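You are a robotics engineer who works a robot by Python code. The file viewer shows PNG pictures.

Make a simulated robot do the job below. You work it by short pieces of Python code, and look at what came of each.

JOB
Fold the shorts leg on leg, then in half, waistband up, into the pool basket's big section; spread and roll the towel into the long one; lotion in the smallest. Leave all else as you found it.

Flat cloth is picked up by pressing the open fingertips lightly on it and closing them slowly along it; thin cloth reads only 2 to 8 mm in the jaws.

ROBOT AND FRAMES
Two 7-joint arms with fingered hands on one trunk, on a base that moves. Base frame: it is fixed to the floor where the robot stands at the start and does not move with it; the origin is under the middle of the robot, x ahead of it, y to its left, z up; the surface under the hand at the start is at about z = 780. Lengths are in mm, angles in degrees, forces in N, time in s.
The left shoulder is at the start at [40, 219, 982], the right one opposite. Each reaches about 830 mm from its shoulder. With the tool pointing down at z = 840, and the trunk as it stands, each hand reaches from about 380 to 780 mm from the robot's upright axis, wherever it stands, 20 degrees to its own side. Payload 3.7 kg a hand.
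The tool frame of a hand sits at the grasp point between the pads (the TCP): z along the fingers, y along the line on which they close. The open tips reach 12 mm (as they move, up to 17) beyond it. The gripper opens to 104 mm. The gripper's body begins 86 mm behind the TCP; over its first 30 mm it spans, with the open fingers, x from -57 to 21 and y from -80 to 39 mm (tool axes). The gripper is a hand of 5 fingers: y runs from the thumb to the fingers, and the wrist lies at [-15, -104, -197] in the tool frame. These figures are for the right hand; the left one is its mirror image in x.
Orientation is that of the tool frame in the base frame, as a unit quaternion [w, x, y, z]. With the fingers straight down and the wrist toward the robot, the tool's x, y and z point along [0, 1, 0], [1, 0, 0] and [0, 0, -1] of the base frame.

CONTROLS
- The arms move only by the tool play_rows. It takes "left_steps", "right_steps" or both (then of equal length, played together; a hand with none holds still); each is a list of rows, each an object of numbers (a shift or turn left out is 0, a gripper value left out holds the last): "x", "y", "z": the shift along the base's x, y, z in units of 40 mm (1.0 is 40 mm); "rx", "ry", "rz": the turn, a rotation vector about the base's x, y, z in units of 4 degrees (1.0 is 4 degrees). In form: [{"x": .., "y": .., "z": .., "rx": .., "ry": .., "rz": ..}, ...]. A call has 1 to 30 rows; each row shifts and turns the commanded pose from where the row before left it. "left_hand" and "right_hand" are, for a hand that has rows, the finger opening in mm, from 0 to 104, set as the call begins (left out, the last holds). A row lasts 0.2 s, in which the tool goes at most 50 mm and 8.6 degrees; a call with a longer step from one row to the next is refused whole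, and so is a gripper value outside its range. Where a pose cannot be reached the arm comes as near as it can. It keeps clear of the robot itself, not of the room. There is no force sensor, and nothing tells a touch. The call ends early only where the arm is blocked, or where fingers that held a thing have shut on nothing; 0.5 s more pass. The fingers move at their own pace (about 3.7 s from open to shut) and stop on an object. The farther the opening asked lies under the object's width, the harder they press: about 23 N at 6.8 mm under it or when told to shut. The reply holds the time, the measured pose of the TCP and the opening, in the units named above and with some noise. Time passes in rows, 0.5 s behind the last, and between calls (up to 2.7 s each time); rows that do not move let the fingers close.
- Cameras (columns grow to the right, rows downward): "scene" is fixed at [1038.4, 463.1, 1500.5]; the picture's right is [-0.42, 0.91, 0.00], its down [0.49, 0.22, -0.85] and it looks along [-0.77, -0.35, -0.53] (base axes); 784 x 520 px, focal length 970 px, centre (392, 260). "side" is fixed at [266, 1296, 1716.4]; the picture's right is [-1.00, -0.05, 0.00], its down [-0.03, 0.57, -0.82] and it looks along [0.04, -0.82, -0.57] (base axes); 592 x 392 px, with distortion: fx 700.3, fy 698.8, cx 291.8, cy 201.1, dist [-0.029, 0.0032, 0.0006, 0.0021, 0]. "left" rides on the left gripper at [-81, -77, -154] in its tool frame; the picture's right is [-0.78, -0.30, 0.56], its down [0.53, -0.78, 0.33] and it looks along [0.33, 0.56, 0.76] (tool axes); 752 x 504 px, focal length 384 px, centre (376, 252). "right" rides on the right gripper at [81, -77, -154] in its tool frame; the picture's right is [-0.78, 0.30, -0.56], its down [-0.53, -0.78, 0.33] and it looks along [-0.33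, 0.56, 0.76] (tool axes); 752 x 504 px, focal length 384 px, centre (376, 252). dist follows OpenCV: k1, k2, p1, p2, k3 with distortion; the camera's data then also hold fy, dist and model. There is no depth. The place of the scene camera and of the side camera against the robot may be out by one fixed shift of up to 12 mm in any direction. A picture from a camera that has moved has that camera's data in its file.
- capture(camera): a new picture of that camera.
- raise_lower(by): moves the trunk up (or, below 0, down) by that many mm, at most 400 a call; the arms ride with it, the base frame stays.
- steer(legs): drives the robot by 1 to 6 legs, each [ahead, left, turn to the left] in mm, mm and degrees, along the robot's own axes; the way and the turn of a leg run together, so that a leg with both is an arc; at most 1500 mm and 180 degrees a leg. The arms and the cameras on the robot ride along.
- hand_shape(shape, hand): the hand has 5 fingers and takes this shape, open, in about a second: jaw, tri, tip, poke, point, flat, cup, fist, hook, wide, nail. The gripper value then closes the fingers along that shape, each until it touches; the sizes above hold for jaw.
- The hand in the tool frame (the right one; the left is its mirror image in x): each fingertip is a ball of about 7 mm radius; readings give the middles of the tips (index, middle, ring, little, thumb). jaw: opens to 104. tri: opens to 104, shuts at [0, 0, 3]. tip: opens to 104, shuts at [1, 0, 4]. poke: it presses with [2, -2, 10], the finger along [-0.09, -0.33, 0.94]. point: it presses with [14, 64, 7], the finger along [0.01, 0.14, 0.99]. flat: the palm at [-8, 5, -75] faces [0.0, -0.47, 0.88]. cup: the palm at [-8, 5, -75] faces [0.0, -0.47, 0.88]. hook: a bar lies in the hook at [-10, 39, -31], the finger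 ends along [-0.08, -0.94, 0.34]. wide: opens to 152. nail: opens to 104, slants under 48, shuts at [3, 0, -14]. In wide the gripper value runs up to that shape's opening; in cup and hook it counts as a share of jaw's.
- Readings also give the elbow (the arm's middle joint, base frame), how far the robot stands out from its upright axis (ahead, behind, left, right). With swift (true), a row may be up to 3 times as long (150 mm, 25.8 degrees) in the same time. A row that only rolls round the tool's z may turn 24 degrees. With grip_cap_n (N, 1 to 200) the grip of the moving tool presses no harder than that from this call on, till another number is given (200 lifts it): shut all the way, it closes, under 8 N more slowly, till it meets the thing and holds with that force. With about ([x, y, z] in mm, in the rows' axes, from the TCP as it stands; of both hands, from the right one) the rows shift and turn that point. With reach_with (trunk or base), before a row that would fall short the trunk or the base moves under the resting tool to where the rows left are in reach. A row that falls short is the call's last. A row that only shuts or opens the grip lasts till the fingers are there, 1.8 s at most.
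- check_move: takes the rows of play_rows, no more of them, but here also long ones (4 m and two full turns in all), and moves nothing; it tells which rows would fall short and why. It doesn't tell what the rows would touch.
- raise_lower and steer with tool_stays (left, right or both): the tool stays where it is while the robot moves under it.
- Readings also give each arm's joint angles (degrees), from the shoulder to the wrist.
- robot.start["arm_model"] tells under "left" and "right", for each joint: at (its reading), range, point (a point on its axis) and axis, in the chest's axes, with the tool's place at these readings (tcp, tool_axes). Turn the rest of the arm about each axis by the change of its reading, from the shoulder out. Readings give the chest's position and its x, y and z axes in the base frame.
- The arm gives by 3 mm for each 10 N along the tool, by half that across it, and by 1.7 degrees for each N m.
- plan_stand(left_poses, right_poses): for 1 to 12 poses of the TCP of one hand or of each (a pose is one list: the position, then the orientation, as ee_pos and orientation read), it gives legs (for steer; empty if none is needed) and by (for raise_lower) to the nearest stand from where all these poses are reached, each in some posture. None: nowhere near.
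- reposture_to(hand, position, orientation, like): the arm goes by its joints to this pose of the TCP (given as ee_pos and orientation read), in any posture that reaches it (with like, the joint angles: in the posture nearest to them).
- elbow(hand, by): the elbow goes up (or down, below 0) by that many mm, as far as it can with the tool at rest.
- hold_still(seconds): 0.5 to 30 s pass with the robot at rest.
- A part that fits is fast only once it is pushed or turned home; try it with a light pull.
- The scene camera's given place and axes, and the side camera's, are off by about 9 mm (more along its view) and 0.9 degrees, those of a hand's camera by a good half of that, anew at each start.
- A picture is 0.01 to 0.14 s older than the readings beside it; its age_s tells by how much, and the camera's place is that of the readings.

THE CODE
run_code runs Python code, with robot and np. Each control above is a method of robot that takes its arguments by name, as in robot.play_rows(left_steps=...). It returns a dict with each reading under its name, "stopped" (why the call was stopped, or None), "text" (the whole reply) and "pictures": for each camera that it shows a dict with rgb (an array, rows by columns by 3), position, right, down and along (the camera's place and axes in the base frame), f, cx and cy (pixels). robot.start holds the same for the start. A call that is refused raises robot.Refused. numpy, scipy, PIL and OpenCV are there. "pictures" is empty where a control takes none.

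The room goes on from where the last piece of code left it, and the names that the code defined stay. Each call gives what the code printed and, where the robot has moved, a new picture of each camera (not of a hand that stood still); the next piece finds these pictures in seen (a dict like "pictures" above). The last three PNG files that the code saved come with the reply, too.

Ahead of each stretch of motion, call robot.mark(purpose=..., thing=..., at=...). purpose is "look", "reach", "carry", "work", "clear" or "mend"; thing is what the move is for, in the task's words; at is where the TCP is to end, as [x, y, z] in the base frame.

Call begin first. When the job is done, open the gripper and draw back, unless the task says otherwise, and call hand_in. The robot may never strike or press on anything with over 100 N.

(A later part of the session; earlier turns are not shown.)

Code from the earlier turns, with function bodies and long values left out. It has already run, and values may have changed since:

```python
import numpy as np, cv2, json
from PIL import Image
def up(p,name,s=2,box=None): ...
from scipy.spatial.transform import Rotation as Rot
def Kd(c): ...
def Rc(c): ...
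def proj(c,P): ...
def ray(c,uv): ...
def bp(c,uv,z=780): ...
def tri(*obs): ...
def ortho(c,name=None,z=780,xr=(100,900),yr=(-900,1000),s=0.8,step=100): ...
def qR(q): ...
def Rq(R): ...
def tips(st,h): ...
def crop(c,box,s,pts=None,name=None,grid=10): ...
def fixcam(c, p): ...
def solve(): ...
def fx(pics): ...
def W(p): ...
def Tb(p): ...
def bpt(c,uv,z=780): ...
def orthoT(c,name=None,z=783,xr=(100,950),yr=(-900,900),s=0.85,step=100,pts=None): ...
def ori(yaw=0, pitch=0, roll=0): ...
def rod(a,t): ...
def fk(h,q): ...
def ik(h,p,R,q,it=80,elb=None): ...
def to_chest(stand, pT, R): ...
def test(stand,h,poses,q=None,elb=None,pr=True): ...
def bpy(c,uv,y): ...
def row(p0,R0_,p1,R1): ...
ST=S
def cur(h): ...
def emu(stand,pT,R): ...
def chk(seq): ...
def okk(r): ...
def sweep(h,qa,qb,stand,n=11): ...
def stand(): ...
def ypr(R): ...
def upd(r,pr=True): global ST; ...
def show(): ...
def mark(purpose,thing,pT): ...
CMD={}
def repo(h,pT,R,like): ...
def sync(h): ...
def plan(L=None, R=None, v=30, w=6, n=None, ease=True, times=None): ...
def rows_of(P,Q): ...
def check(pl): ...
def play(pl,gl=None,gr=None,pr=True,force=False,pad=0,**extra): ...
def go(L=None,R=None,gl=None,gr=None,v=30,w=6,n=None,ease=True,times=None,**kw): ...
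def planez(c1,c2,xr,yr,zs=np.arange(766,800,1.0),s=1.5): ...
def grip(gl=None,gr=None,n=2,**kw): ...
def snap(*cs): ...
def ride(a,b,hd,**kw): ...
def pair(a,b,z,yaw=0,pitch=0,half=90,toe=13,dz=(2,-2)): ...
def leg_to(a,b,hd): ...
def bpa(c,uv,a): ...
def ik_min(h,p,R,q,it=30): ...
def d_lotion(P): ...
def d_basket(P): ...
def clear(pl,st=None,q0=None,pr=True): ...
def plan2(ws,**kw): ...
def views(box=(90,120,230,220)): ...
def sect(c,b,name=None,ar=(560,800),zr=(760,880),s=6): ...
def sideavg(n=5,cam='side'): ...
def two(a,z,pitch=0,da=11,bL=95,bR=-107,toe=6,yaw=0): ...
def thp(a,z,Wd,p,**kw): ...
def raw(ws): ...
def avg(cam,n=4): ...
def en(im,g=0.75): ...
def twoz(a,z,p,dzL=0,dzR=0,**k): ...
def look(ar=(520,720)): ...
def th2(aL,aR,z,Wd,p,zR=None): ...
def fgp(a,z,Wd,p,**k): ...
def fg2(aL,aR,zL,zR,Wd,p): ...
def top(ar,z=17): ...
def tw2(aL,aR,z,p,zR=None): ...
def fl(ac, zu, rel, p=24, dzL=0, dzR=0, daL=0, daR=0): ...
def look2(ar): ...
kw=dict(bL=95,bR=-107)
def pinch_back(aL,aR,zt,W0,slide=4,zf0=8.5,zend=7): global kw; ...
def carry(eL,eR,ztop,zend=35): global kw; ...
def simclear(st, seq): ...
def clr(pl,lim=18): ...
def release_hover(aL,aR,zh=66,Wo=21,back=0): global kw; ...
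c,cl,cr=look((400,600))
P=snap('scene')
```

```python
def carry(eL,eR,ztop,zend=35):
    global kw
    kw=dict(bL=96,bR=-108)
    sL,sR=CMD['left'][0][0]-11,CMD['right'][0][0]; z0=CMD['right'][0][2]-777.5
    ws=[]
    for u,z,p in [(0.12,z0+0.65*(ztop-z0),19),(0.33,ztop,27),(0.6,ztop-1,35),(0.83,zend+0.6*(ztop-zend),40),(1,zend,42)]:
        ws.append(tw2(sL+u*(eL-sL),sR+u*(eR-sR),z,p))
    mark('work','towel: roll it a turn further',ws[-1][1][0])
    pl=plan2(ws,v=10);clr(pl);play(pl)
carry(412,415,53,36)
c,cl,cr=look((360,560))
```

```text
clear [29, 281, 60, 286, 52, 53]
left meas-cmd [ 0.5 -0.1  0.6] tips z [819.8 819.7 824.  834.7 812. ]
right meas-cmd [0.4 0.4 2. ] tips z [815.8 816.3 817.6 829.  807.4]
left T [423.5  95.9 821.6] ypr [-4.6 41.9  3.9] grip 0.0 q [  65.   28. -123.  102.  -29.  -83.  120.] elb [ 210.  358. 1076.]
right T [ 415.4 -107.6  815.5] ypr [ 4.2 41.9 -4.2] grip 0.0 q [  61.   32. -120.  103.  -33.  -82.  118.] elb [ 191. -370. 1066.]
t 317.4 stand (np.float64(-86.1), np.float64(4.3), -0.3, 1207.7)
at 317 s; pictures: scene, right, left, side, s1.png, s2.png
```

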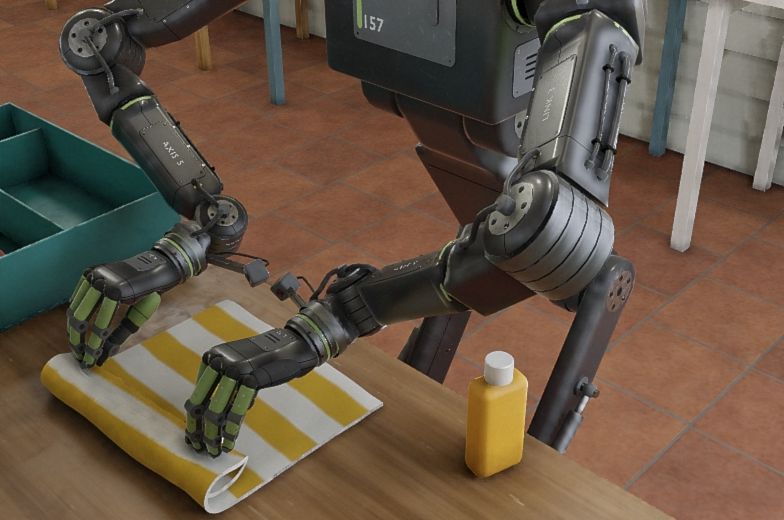

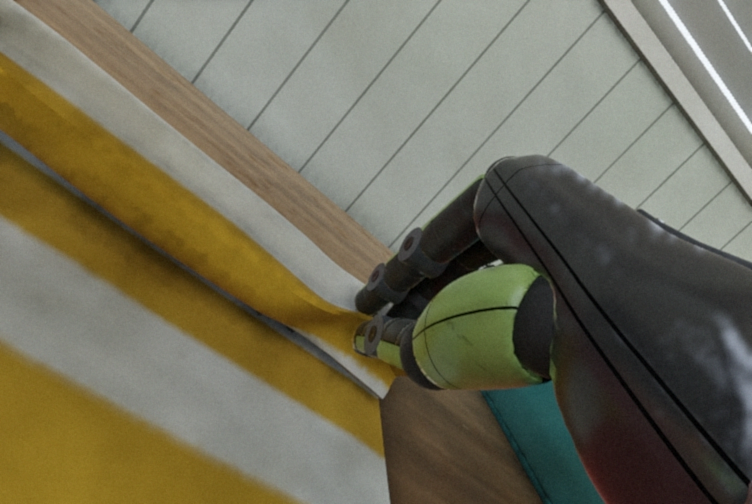

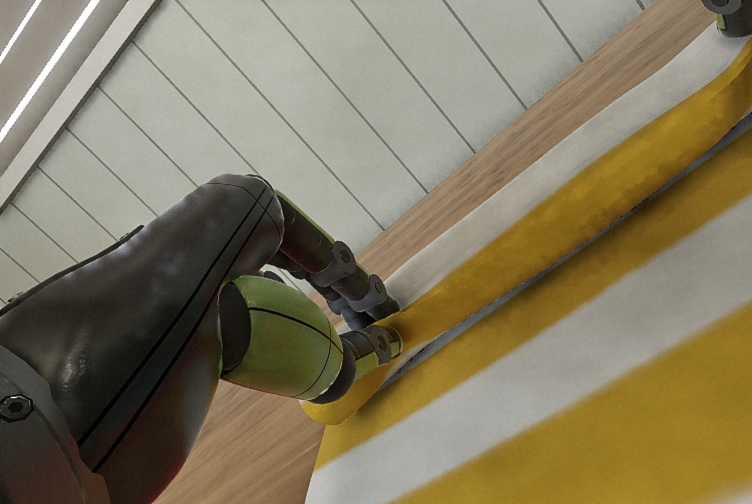

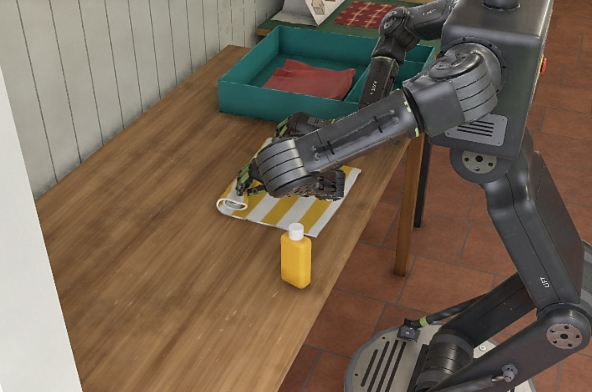

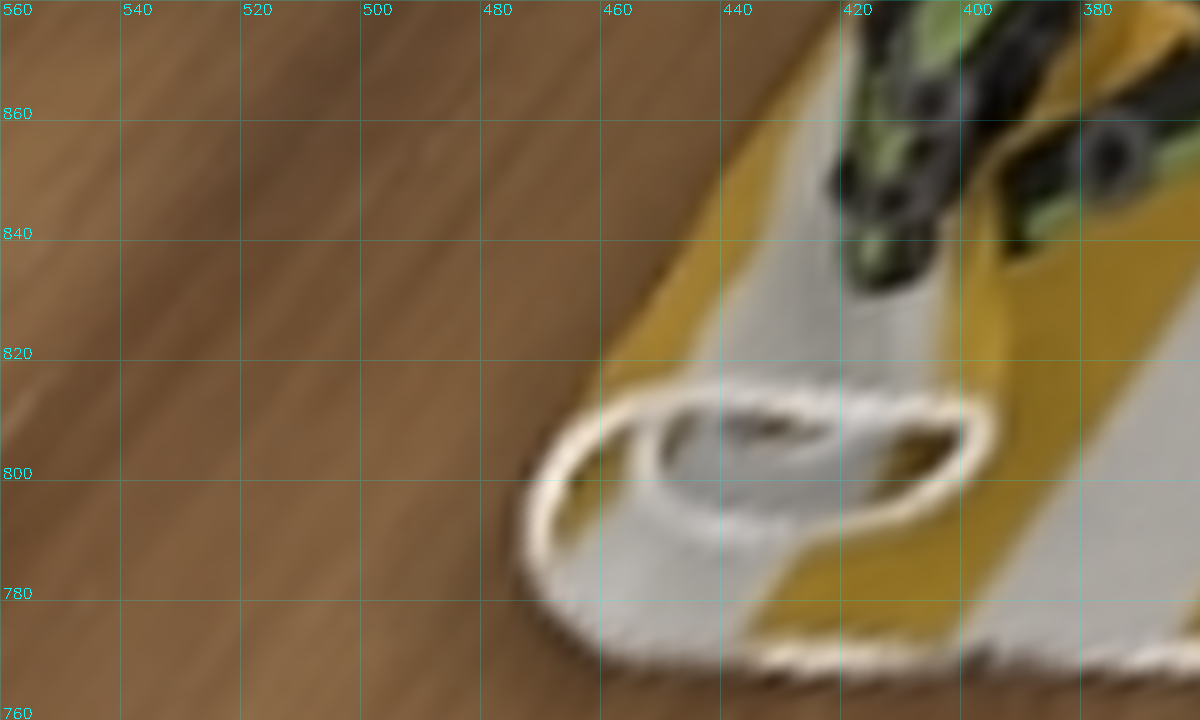

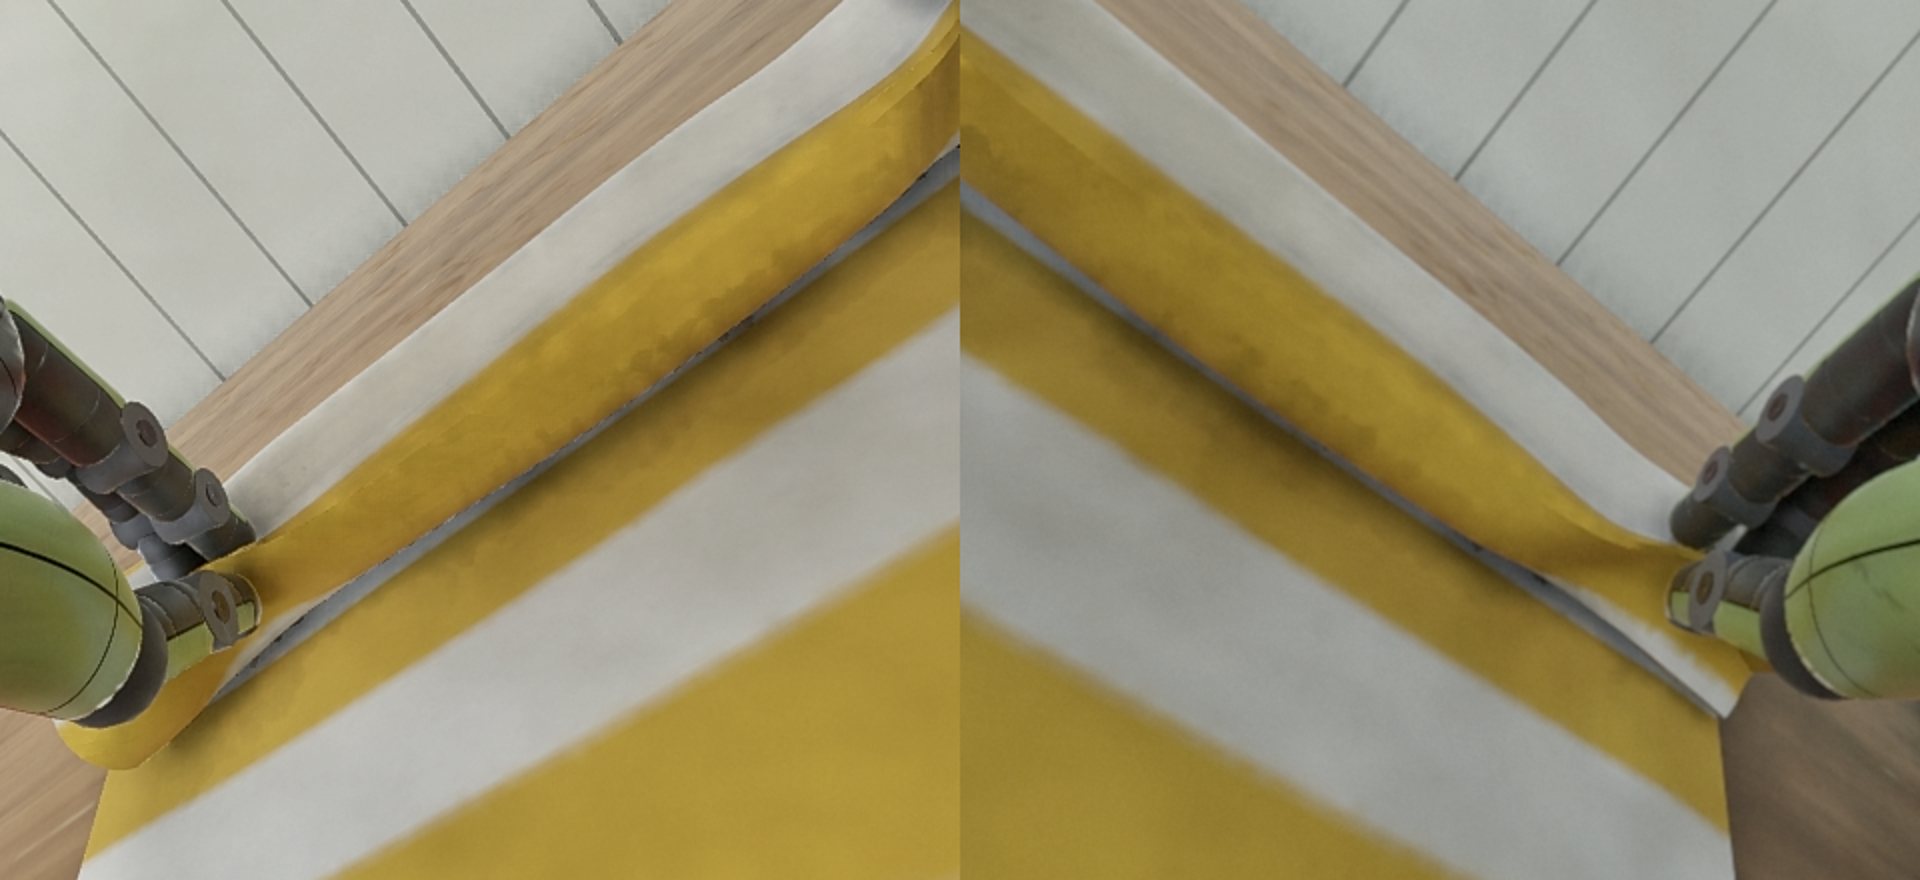

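```python
release_hover(434,443,zh=76,Wo=18)
c,cl,cr=top((340,520),25)
```

```text
clear [30, 281, 60, 284, 52, 53]
left meas-cmd [ 0.3 -0.6  0.3] tips z [852.  851.8 854.4 866.2 861.4]
right meas-cmd [0.1 0.8 1.8] tips z [846.  845.2 848.8 859.4 856.2]
left T [466.4  94.4 859.8] ypr [ -5.7 -15.   -1.9] grip 18.5 q [  88.   25. -111.   81.   71.  -54.   61.] elb [ 249.  338. 1188.]
right T [ 464.2 -106.2  853.8] ypr [  5.9 -15.    1.5] grip 20.0 q [  86.   27. -110.   82.   70.  -54.   60.] elb [ 242. -344. 1183.]
t 323.1 stand (np.float64(-86.1), np.float64(4.3), -0.3, 1206.6)
[ 424.   23. 1034.] [ 425.  -38. 1017.]
at 323 s; pictures: scene, right, left, side, s1.png, s3.png
```

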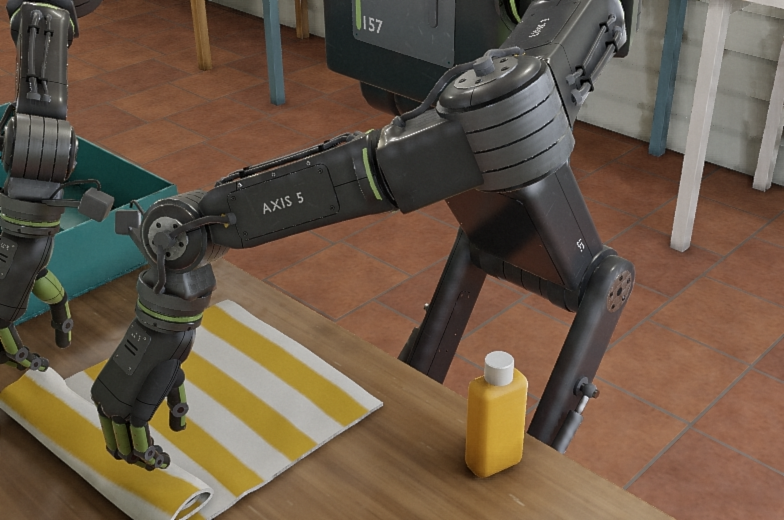

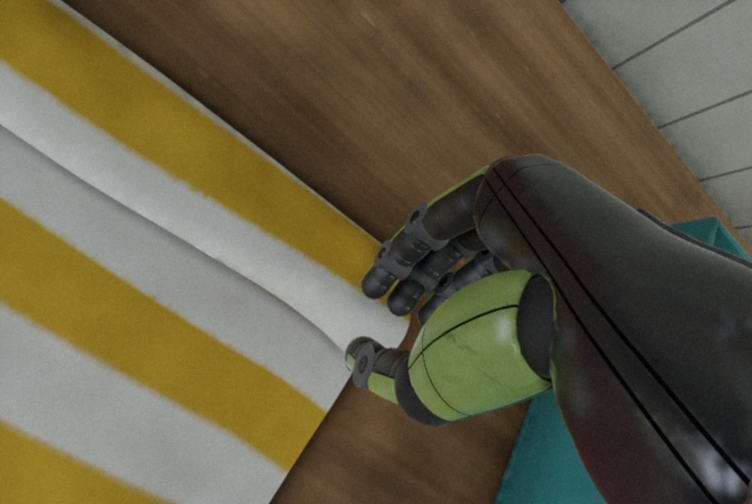

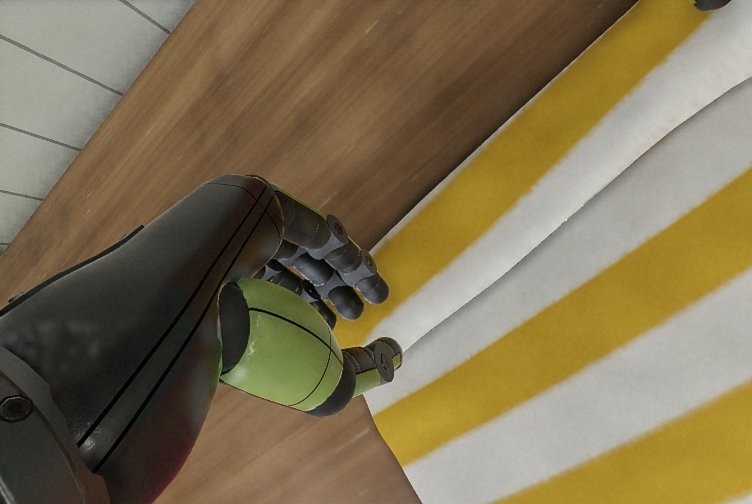

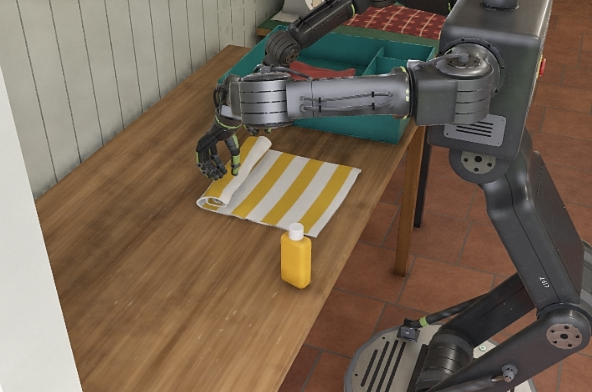

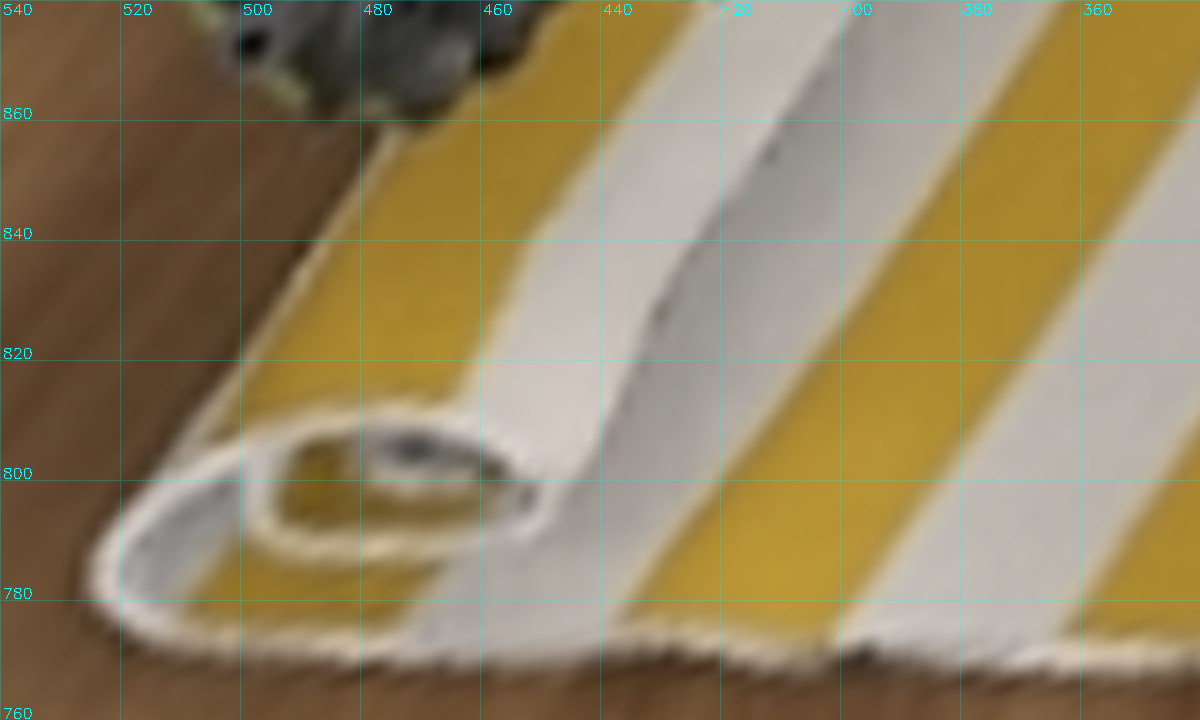

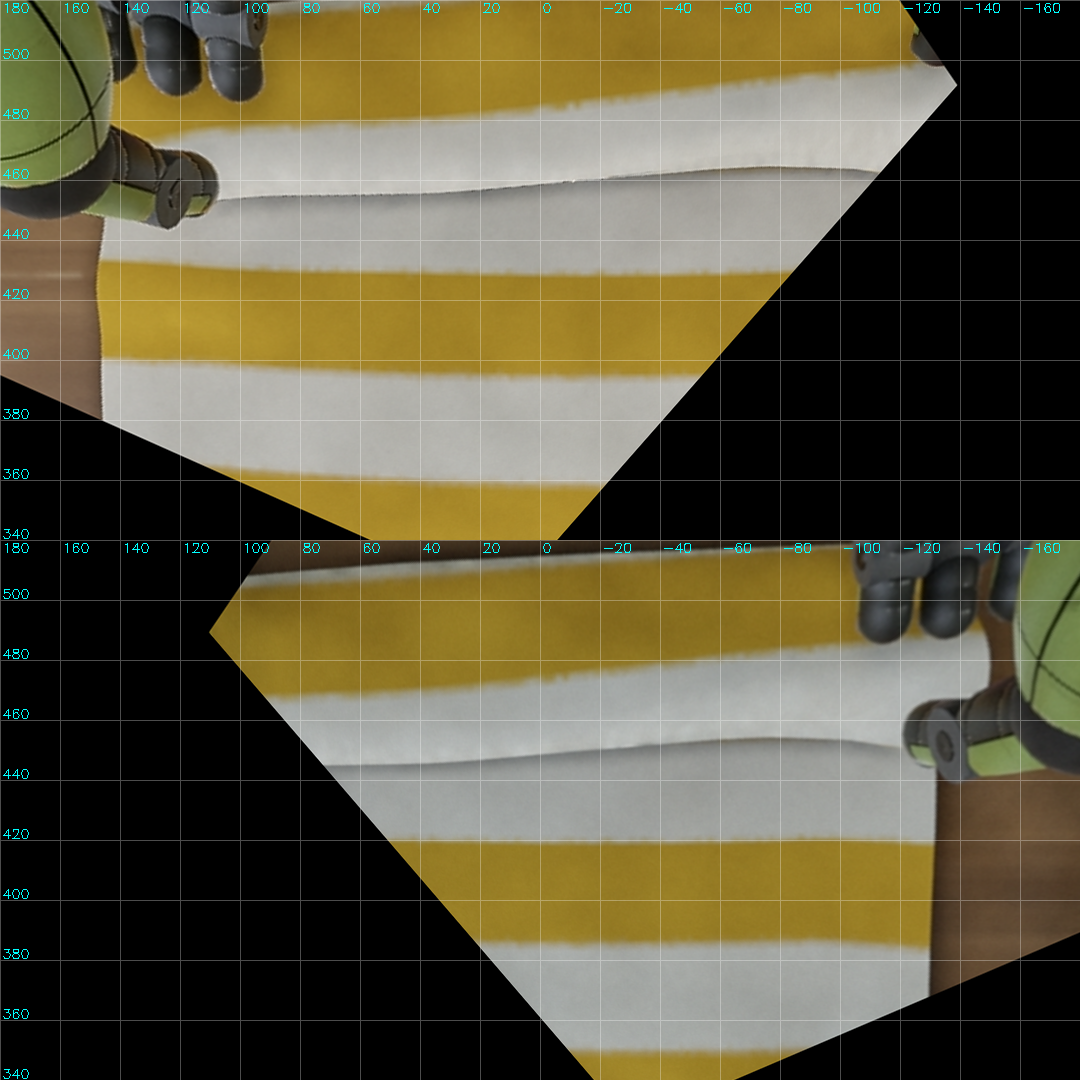

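```python
mark('reach','towel: pinch the back of the roll',th2(476,487,23,33,-17)[1][0])
def pinch_back(aL,aR,zt,W0,slide=3,zf0=8.5,zend=7,approach=True):
    global kw
    kw=dict(bL=95,bR=-107)
    p0=-np.degrees(np.arcsin((zt-zf0)/(W0+15.5)))
    if approach:
        mark('reach','towel: pinch the back of the roll',th2(aL,aR,zt,W0,p0)[1][0])
        play(plan2([th2(aL-4,aR-4,zt+50,W0,p0),th2(aL,aR,zt+28,W0,p0),th2(aL,aR,zt,W0,p0)],v=12),W0,W0,pr=False)
    n=int(np.ceil(W0/5.6));ws=[];pp=p0
    for k in range(1,n+2):
        w_=max(W0-5.6*k,0);u=min(1,k*5.6/W0);uu=max(0,(u-0.2)/0.8)
        z=zt+max(0,u-0.7)/0.3*3+(2 if k>n else 0)
        zf=zf0+(zt+zend-zf0)*uu**1.25+(2.5 if k>n else 0)
        p=np.degrees(np.arcsin(np.clip((zf-z)/(w_+15.5),-1,1)));p=np.clip(p,pp-8,pp+8);pp=p
        d=slide*min(1,u/0.7);ws.append(th2(aL+d,aR+d,z,w_,p))
    mark('work','towel: roll it a turn further',ws[-1][1][0])
    play(raw(ws),0,0,pad=1)
pinch_back(475,485,23,35,slide=3,zend=5)
print(np.array(ST['left_fingertips']).round(1)); print(np.array(ST['right_fingertips']).round(1))
c,cl,cr=look((380,580))
```

```text
left meas-cmd [ 0.2 -0.8  0.3] tips z [815.1 814.9 818.3 831.2 813.8]
right meas-cmd [ 0.1 -0.2  1. ] tips z [807.1 807.2 810.9 824.8 807.1]
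left T [496.2  94.2 818.5] ypr [-6.   9.2  1. ] grip 0.0 q [  79.   26. -114.   88.   24.  -50.   93.] elb [ 240.  346. 1143.]
right T [ 495.1 -107.2  811.7] ypr [ 5.6  9.  -1.1] grip 0.0 q [  77.   29. -112.   88.   23.  -49.   91.] elb [ 230. -354. 1134.]
t 328.0 stand (np.float64(-86.1), np.float64(4.3), -0.3, 1207.3)
[[ -7.5   9.    4.8]
 [  9.5   6.6   4.9]
 [ 28.4   2.    1. ]
 [ 43.4   1.7 -11.9]
 [ -0.1 -11.5   2.9]]
[[  8.1   5.3   5.3]
 [-12.1   4.    5.4]
 [-28.2   1.1   1.6]
 [-43.3   2.1 -12.1]
 [  1.2 -14.3   2.4]]
at 328 s; pictures: scene, right, left, side, s1.png, s2.png
```

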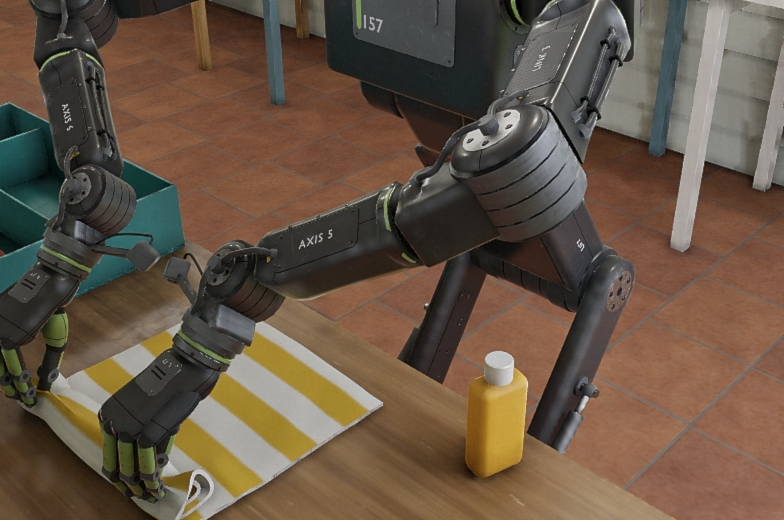

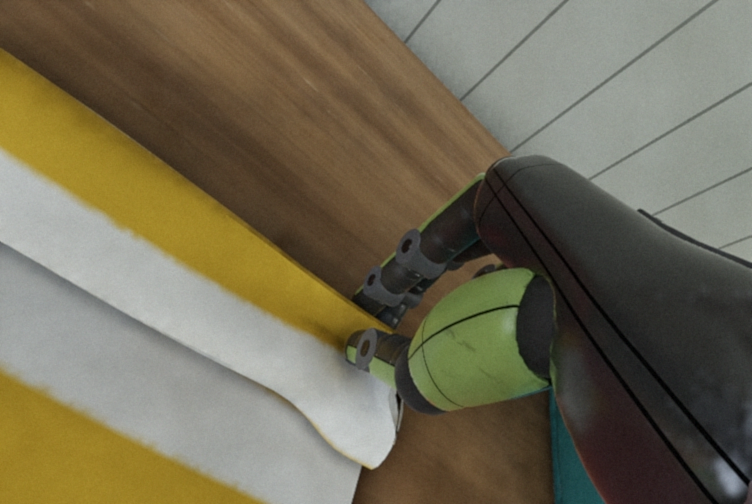

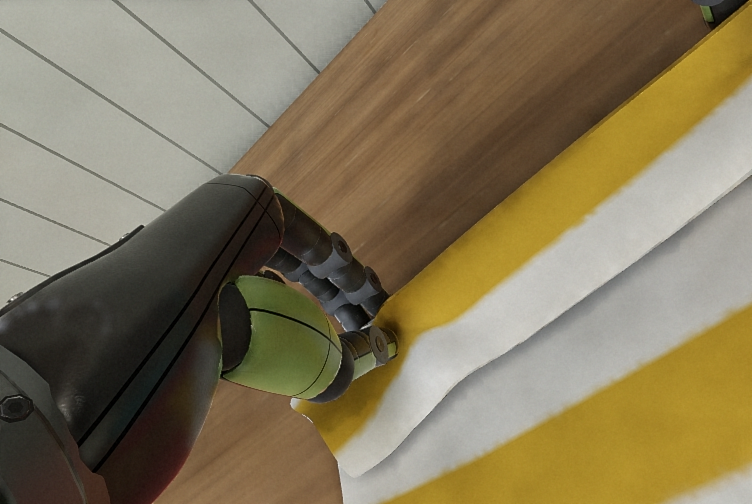

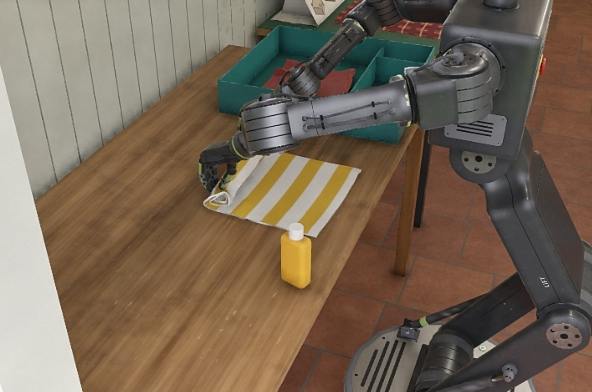

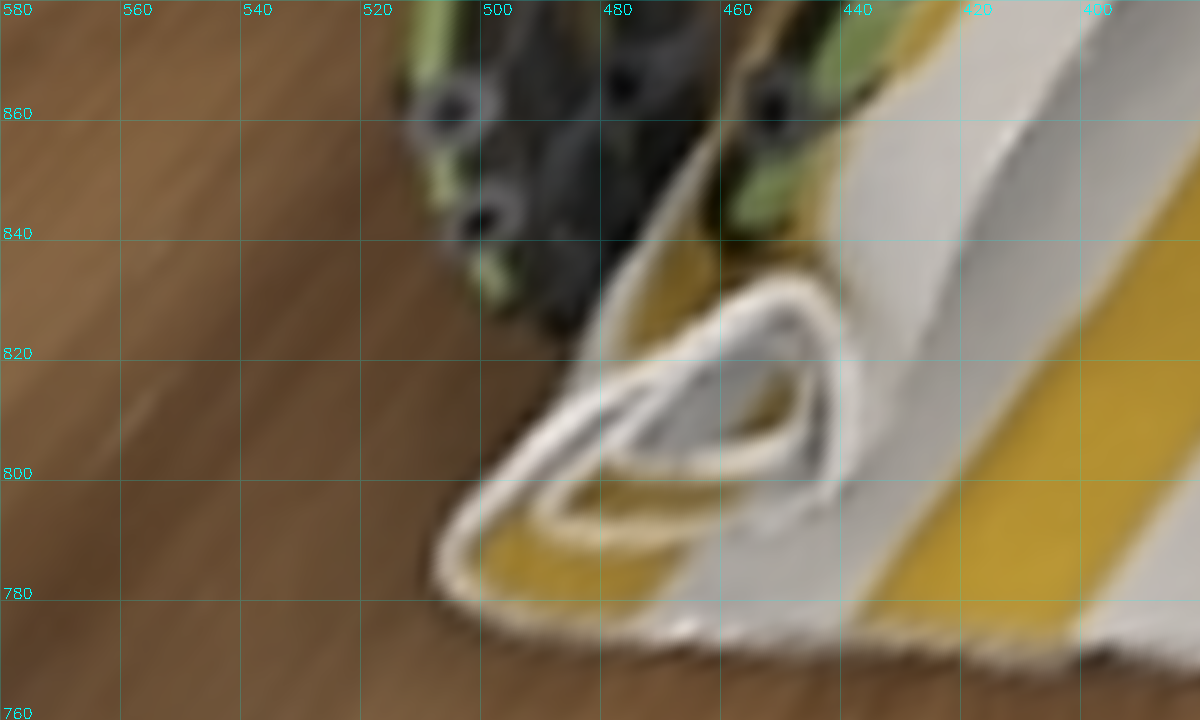

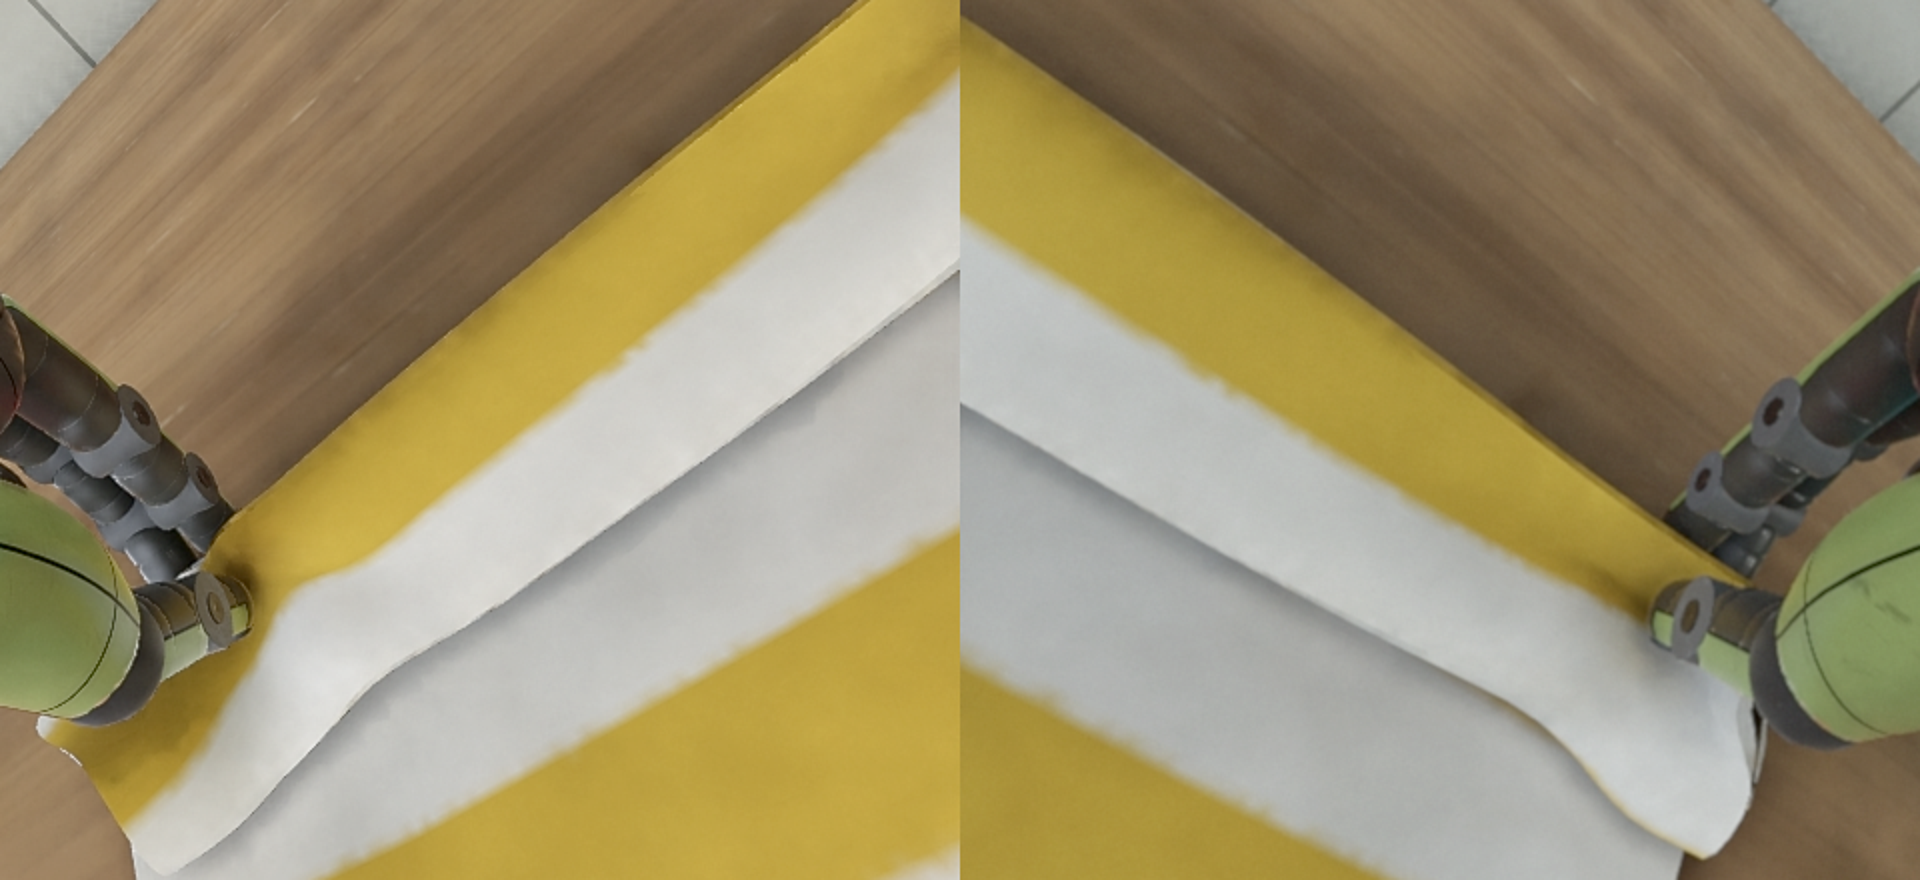

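```python
carry(390,395,54,36)
c,cl,cr=look((320,520))
```

```text
clear [24, 281, 60, 285, 45, 53]
left meas-cmd [-0.2 -0.3  0.1] tips z [822.  820.8 822.5 834.  811.2]
right meas-cmd [0.2 0.1 0.5] tips z [813.  813.2 815.6 827.5 803.8]
left T [400.8  95.7 821.1] ypr [-4.6 42.1  3.9] grip 0.0 q [  60.   30. -120.  105.  -33.  -85.  116.] elb [ 196.  367. 1061.]
right T [ 395.2 -107.9  814. ] ypr [ 4.1 41.6 -4.1] grip 0.0 q [  57.   34. -117.  106.  -36.  -82.  115.] elb [ 176. -379. 1053.]
t 332.0 stand (np.float64(-86.1), np.float64(4.3), -0.3, 1208.0)
at 332 s; pictures: scene, right, left, side, s1.png, s2.png
```

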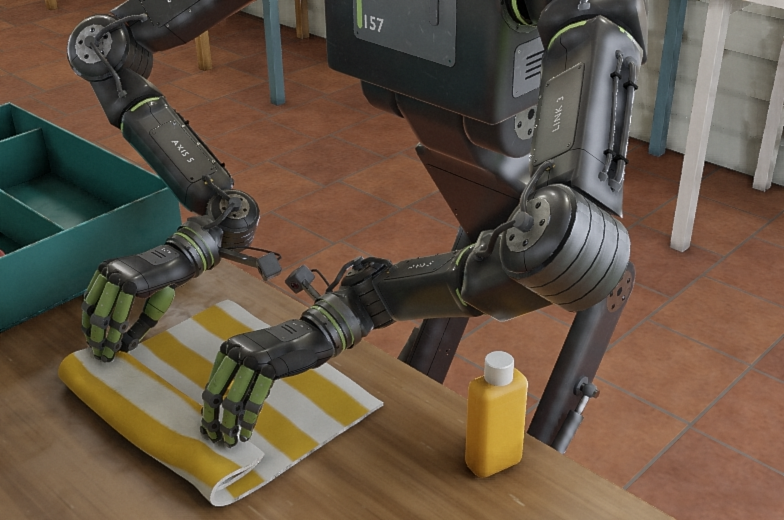

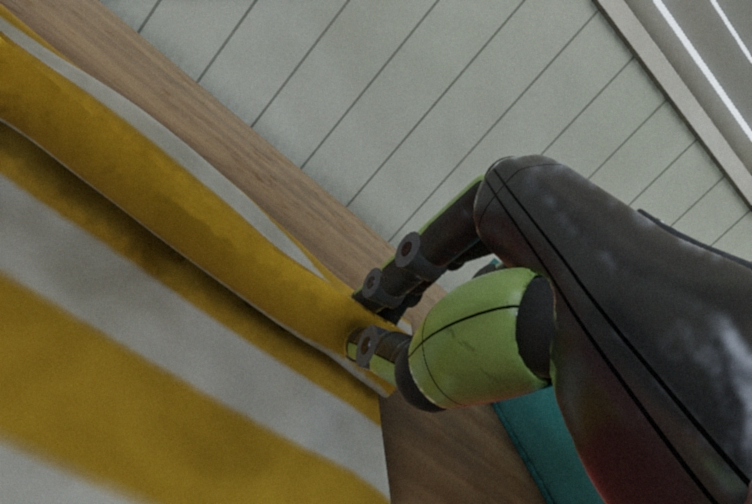

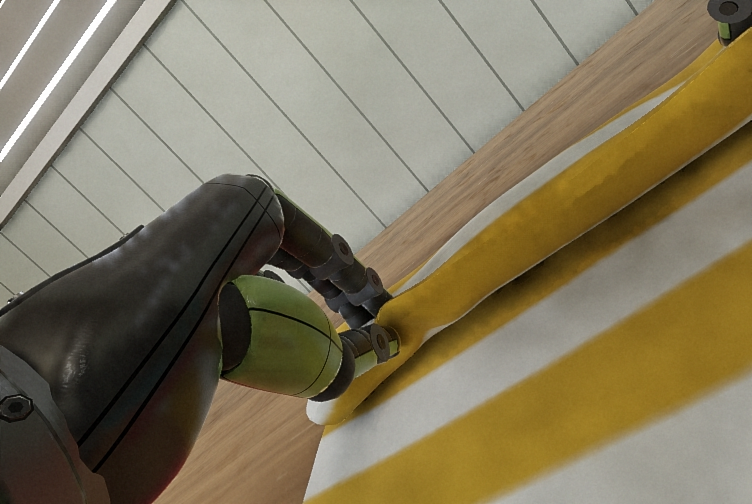

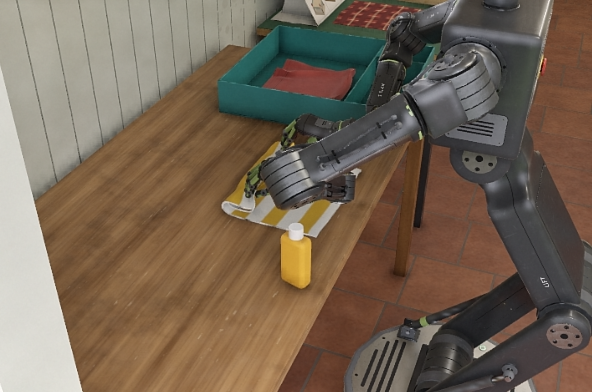

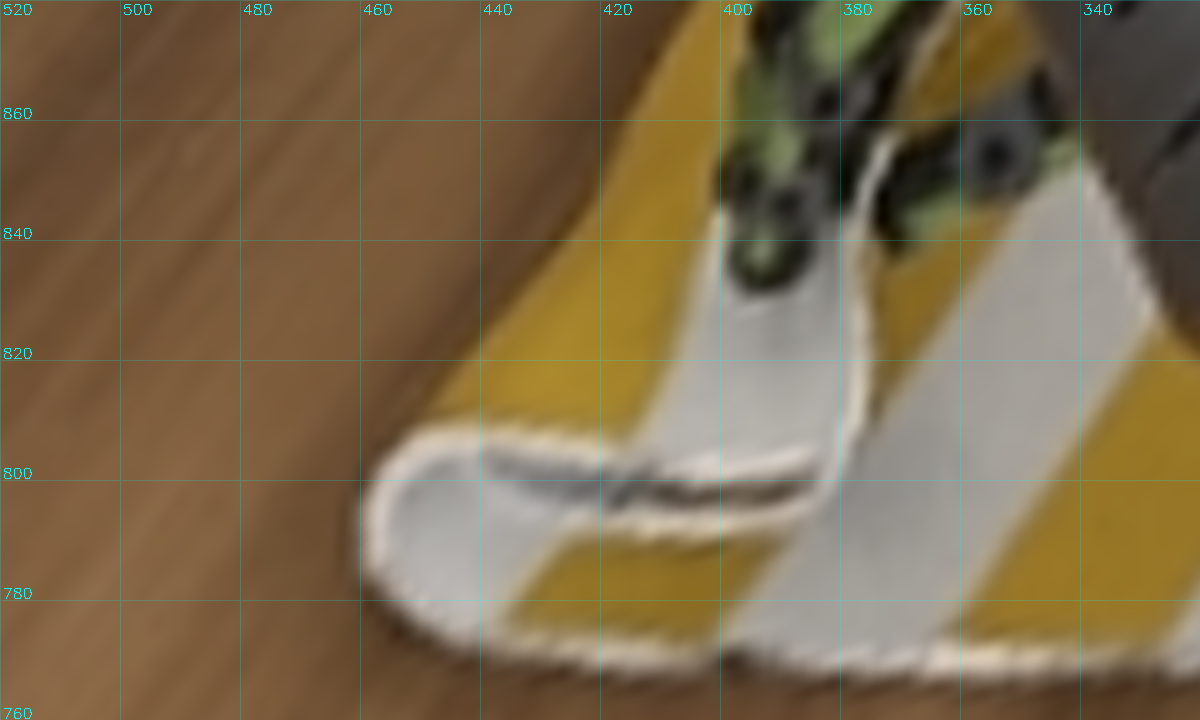

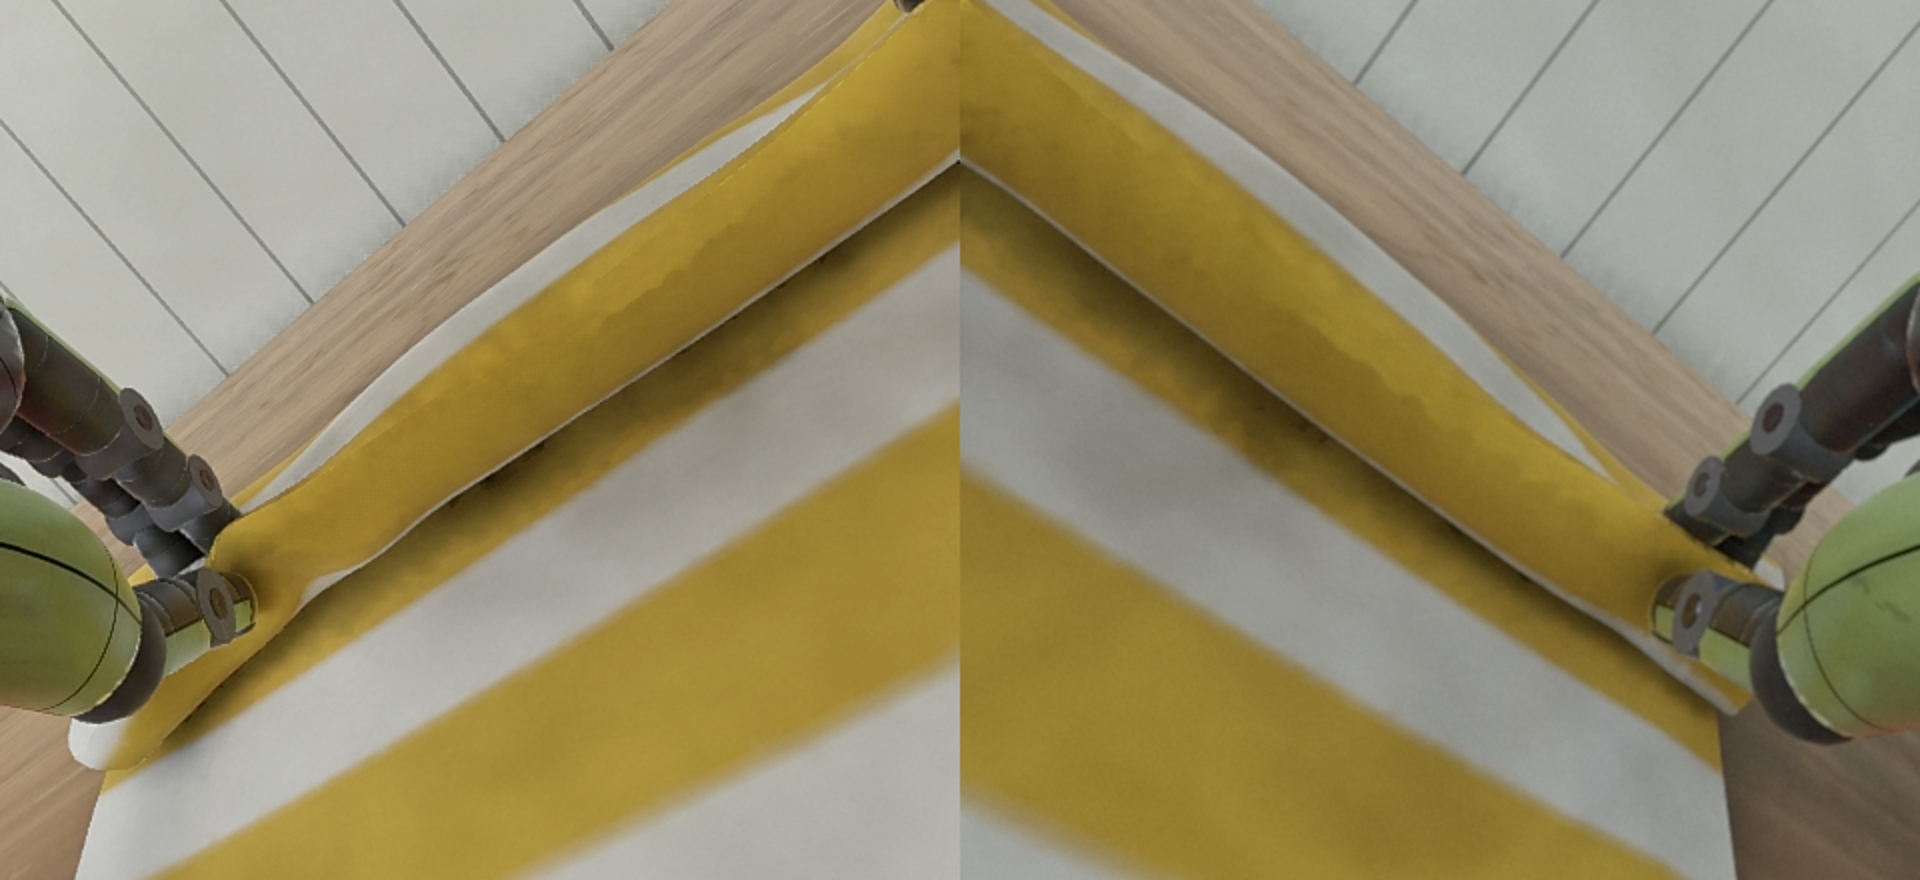

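```python
def simpath(st):
    q={h:np.array(ST[h+'_joint angles']) for h in ('left','right')}
    s0=np.array(stand())
    for u in np.linspace(0,1,6)[1:]:
        s_=tuple(s0+u*(np.array(st)-s0))
        pl={h:(np.array([CMD[h][0]]*2),Rot.concatenate([CMD[h][1]]*2)) for h in q}
        q=clear(pl,st=s_,q0=q)
simpath((-200,4,0,1207))
print()
simclear((-200,4,0,1207),[tw2(360,365,44,36),tw2(440,445,30,-15),tw2(400,405,54,27),tw2(330,335,36,42),tw2(300,305,44,36),tw2(380,385,30,-15),tw2(265,270,36,42),tw2(235,240,44,36),tw2(315,320,30,-15),tw2(200,205,36,42),tw2(170,175,44,36)])
```

```text
left {'lotion': 28, 'basket': 281, 'table': 60} end elbow [ 179.  363. 1066.] q [  62.   30. -119.  102.  -31.  -81.  117.]
right {'lotion': 285, 'basket': 48, 'table': 53} end elbow [ 160. -376. 1056.] q [  58.   33. -116.  102.  -35.  -79.  116.]
left {'lotion': 33, 'basket': 281, 'table': 60} end elbow [ 160.  358. 1070.] q [  63.   29. -118.   98.  -30.  -78.  118.]
right {'lotion': 285, 'basket': 51, 'table': 53} end elbow [ 143. -371. 1059.] q [  60.   32. -115.   98.  -33.  -75.  117.]
left {'lotion': 38, 'basket': 281, 'table': 60} end elbow [ 142.  353. 1073.] q [  64.   28. -117.   94.  -28.  -74.  119.]
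right {'lotion': 285, 'basket': 53, 'table': 53} end elbow [ 126. -365. 1062.] q [  61.   31. -114.   94.  -32.  -72.  118.]
left {'lotion': 43, 'basket': 281, 'table': 60} end elbow [ 124.  346. 1076.] q [  65.   26. -116.   89.  -27.  -70.  120.]
right {'lotion': 285, 'basket': 56, 'table': 53} end elbow [ 109. -358. 1065.] q [  62.   30. -113.   90.  -31.  -68.  119.]
left {'lotion': 50, 'basket': 281, 'table': 60} end elbow [ 106.  338. 1078.] q [  66.   25. -116.   84.  -26.  -66.  121.]
right {'lotion': 285, 'basket': 59, 'table': 53} end elbow [  92. -350. 1067.] q [  62.   28. -113.   85.  -30.  -65.  119.]

left {'lotion': 50, 'basket': 281, 'table': 60} end elbow [ 121.  319. 1096.] q [  71.   20. -142.  123.  -20. -108.  129.]
right {'lotion': 284, 'basket': 59, 'table': 53} end elbow [  98. -350. 1078.] q [  66.   27. -139.  123.  -28. -104.  123.]
at 332 s; pictures: none, as the robot has not moved
```

```python
mark('work','towel: stand back for the next turns',CMD['right'][0])
r=upd(robot.steer(legs=[leg_to(-200,4.7,0)],tool_stays='both')); print(r.get('stopped'))
for h in ('left','right'): print(h,(Tb(ST[h+'_ee_pos'])-CMD[h][0]).round(1))
sync('left');sync('right')
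def one(pl,h): return {h:pl[h]}
def swap(h,a,zh=74,Wo=22,W0=36):
    # hand h lets go and comes to a hover over the roll; the other holds on
    global kw
    i=0 if h=='left' else 1; key='gl' if i==0 else 'gr'
    s=CMD[h][0][0]-(11 if i==0 else 0); z0=CMD[h][0][2]-(785 if i==0 else 777.5)
    mark('clear','towel: slide the thumb out',tw2(s-28,s-28,z0+8,36)[i][0])
    n=int(np.ceil(Wo/5.6))
    play(one(raw([tw2(s,s,z0,42)]*n),h),pr=False,**{key:Wo})
    kw=dict(bL=95,bR=-107)
    way=[tw2(s-14,s-14,z0+1,41)[i],tw2(s-27,s-27,z0+9,36)[i],tw2(s-20,s-20,zh,20)[i],th2(a,a,zh,W0,-16)[i]]
    pl=plan(**{'L' if i==0 else 'R':way},v=15)
    P,Q=pl[h];k=6
    clr(pl)
    play({h:(P[:k+1],Q[:k+1])},pr=False)
    mark('reach','towel: pinch the back of the roll',th2(a,a,23,W0,-16)[i][0])
    play({h:(P[k:],Q[k:])},**{key:W0})
def top2(h,ar,z=25):
    c=sideavg(); sect(c,143,'s1.png',ar=(ar[0],ar[0]+200))
    ch=avg(h);sc=avg('scene')
    a1=orthoT(ch,None,(785 if h=='left' else 777.5)+z,ar,(-180,180),3,20)
    a2=orthoT(sc,None,780+z,ar,(-180,180),3,20)
    Image.fromarray(np.vstack([a1,a2])).save('s3.png')
swap('left',416)
top2('left',(340,520))
```

```text
left T [403.2  95.9 821.9] ypr [-4.6 42.   3.7] grip 0.0 q [  66.   25. -117.   85.  -26.  -67.  121.] elb [ 108.  340. 1080.]
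right T [ 397.1 -107.9  814.7] ypr [ 4.5 41.6 -4.1] grip 0.0 q [  63.   28. -114.   86.  -30.  -66.  120.] elb [  96. -350. 1071.]
t 335.1 stand (np.float64(-201.1), np.float64(1.7), -0.1, 1207.0)
None
left [ 2.2 -0.1  0.9]
right [2.1 0.1 1.2]
clear [51, 281, 61]
left meas-cmd [0.3 0.  0.7] tips z [846.1 845.1 849.4 859.4 860.5]
left T [453.2  95.  856.4] ypr [ -5.8 -16.   -1.7] grip 34.0 q [  82.    8. -106.   39.   89.  -54.   30.] elb [ 154.  250. 1158.]
right T [ 397.3 -108.2  814.6] ypr [ 4.5 41.6 -4.1] grip 0.0 q [  63.   28. -114.   86.  -30.  -66.  120.] elb [  95. -350. 1072.]
t 340.9 stand (np.float64(-201.1), np.float64(1.7), -0.1, 1207.1)
at 341 s; pictures: scene, left, side, s1.png, s3.png
```

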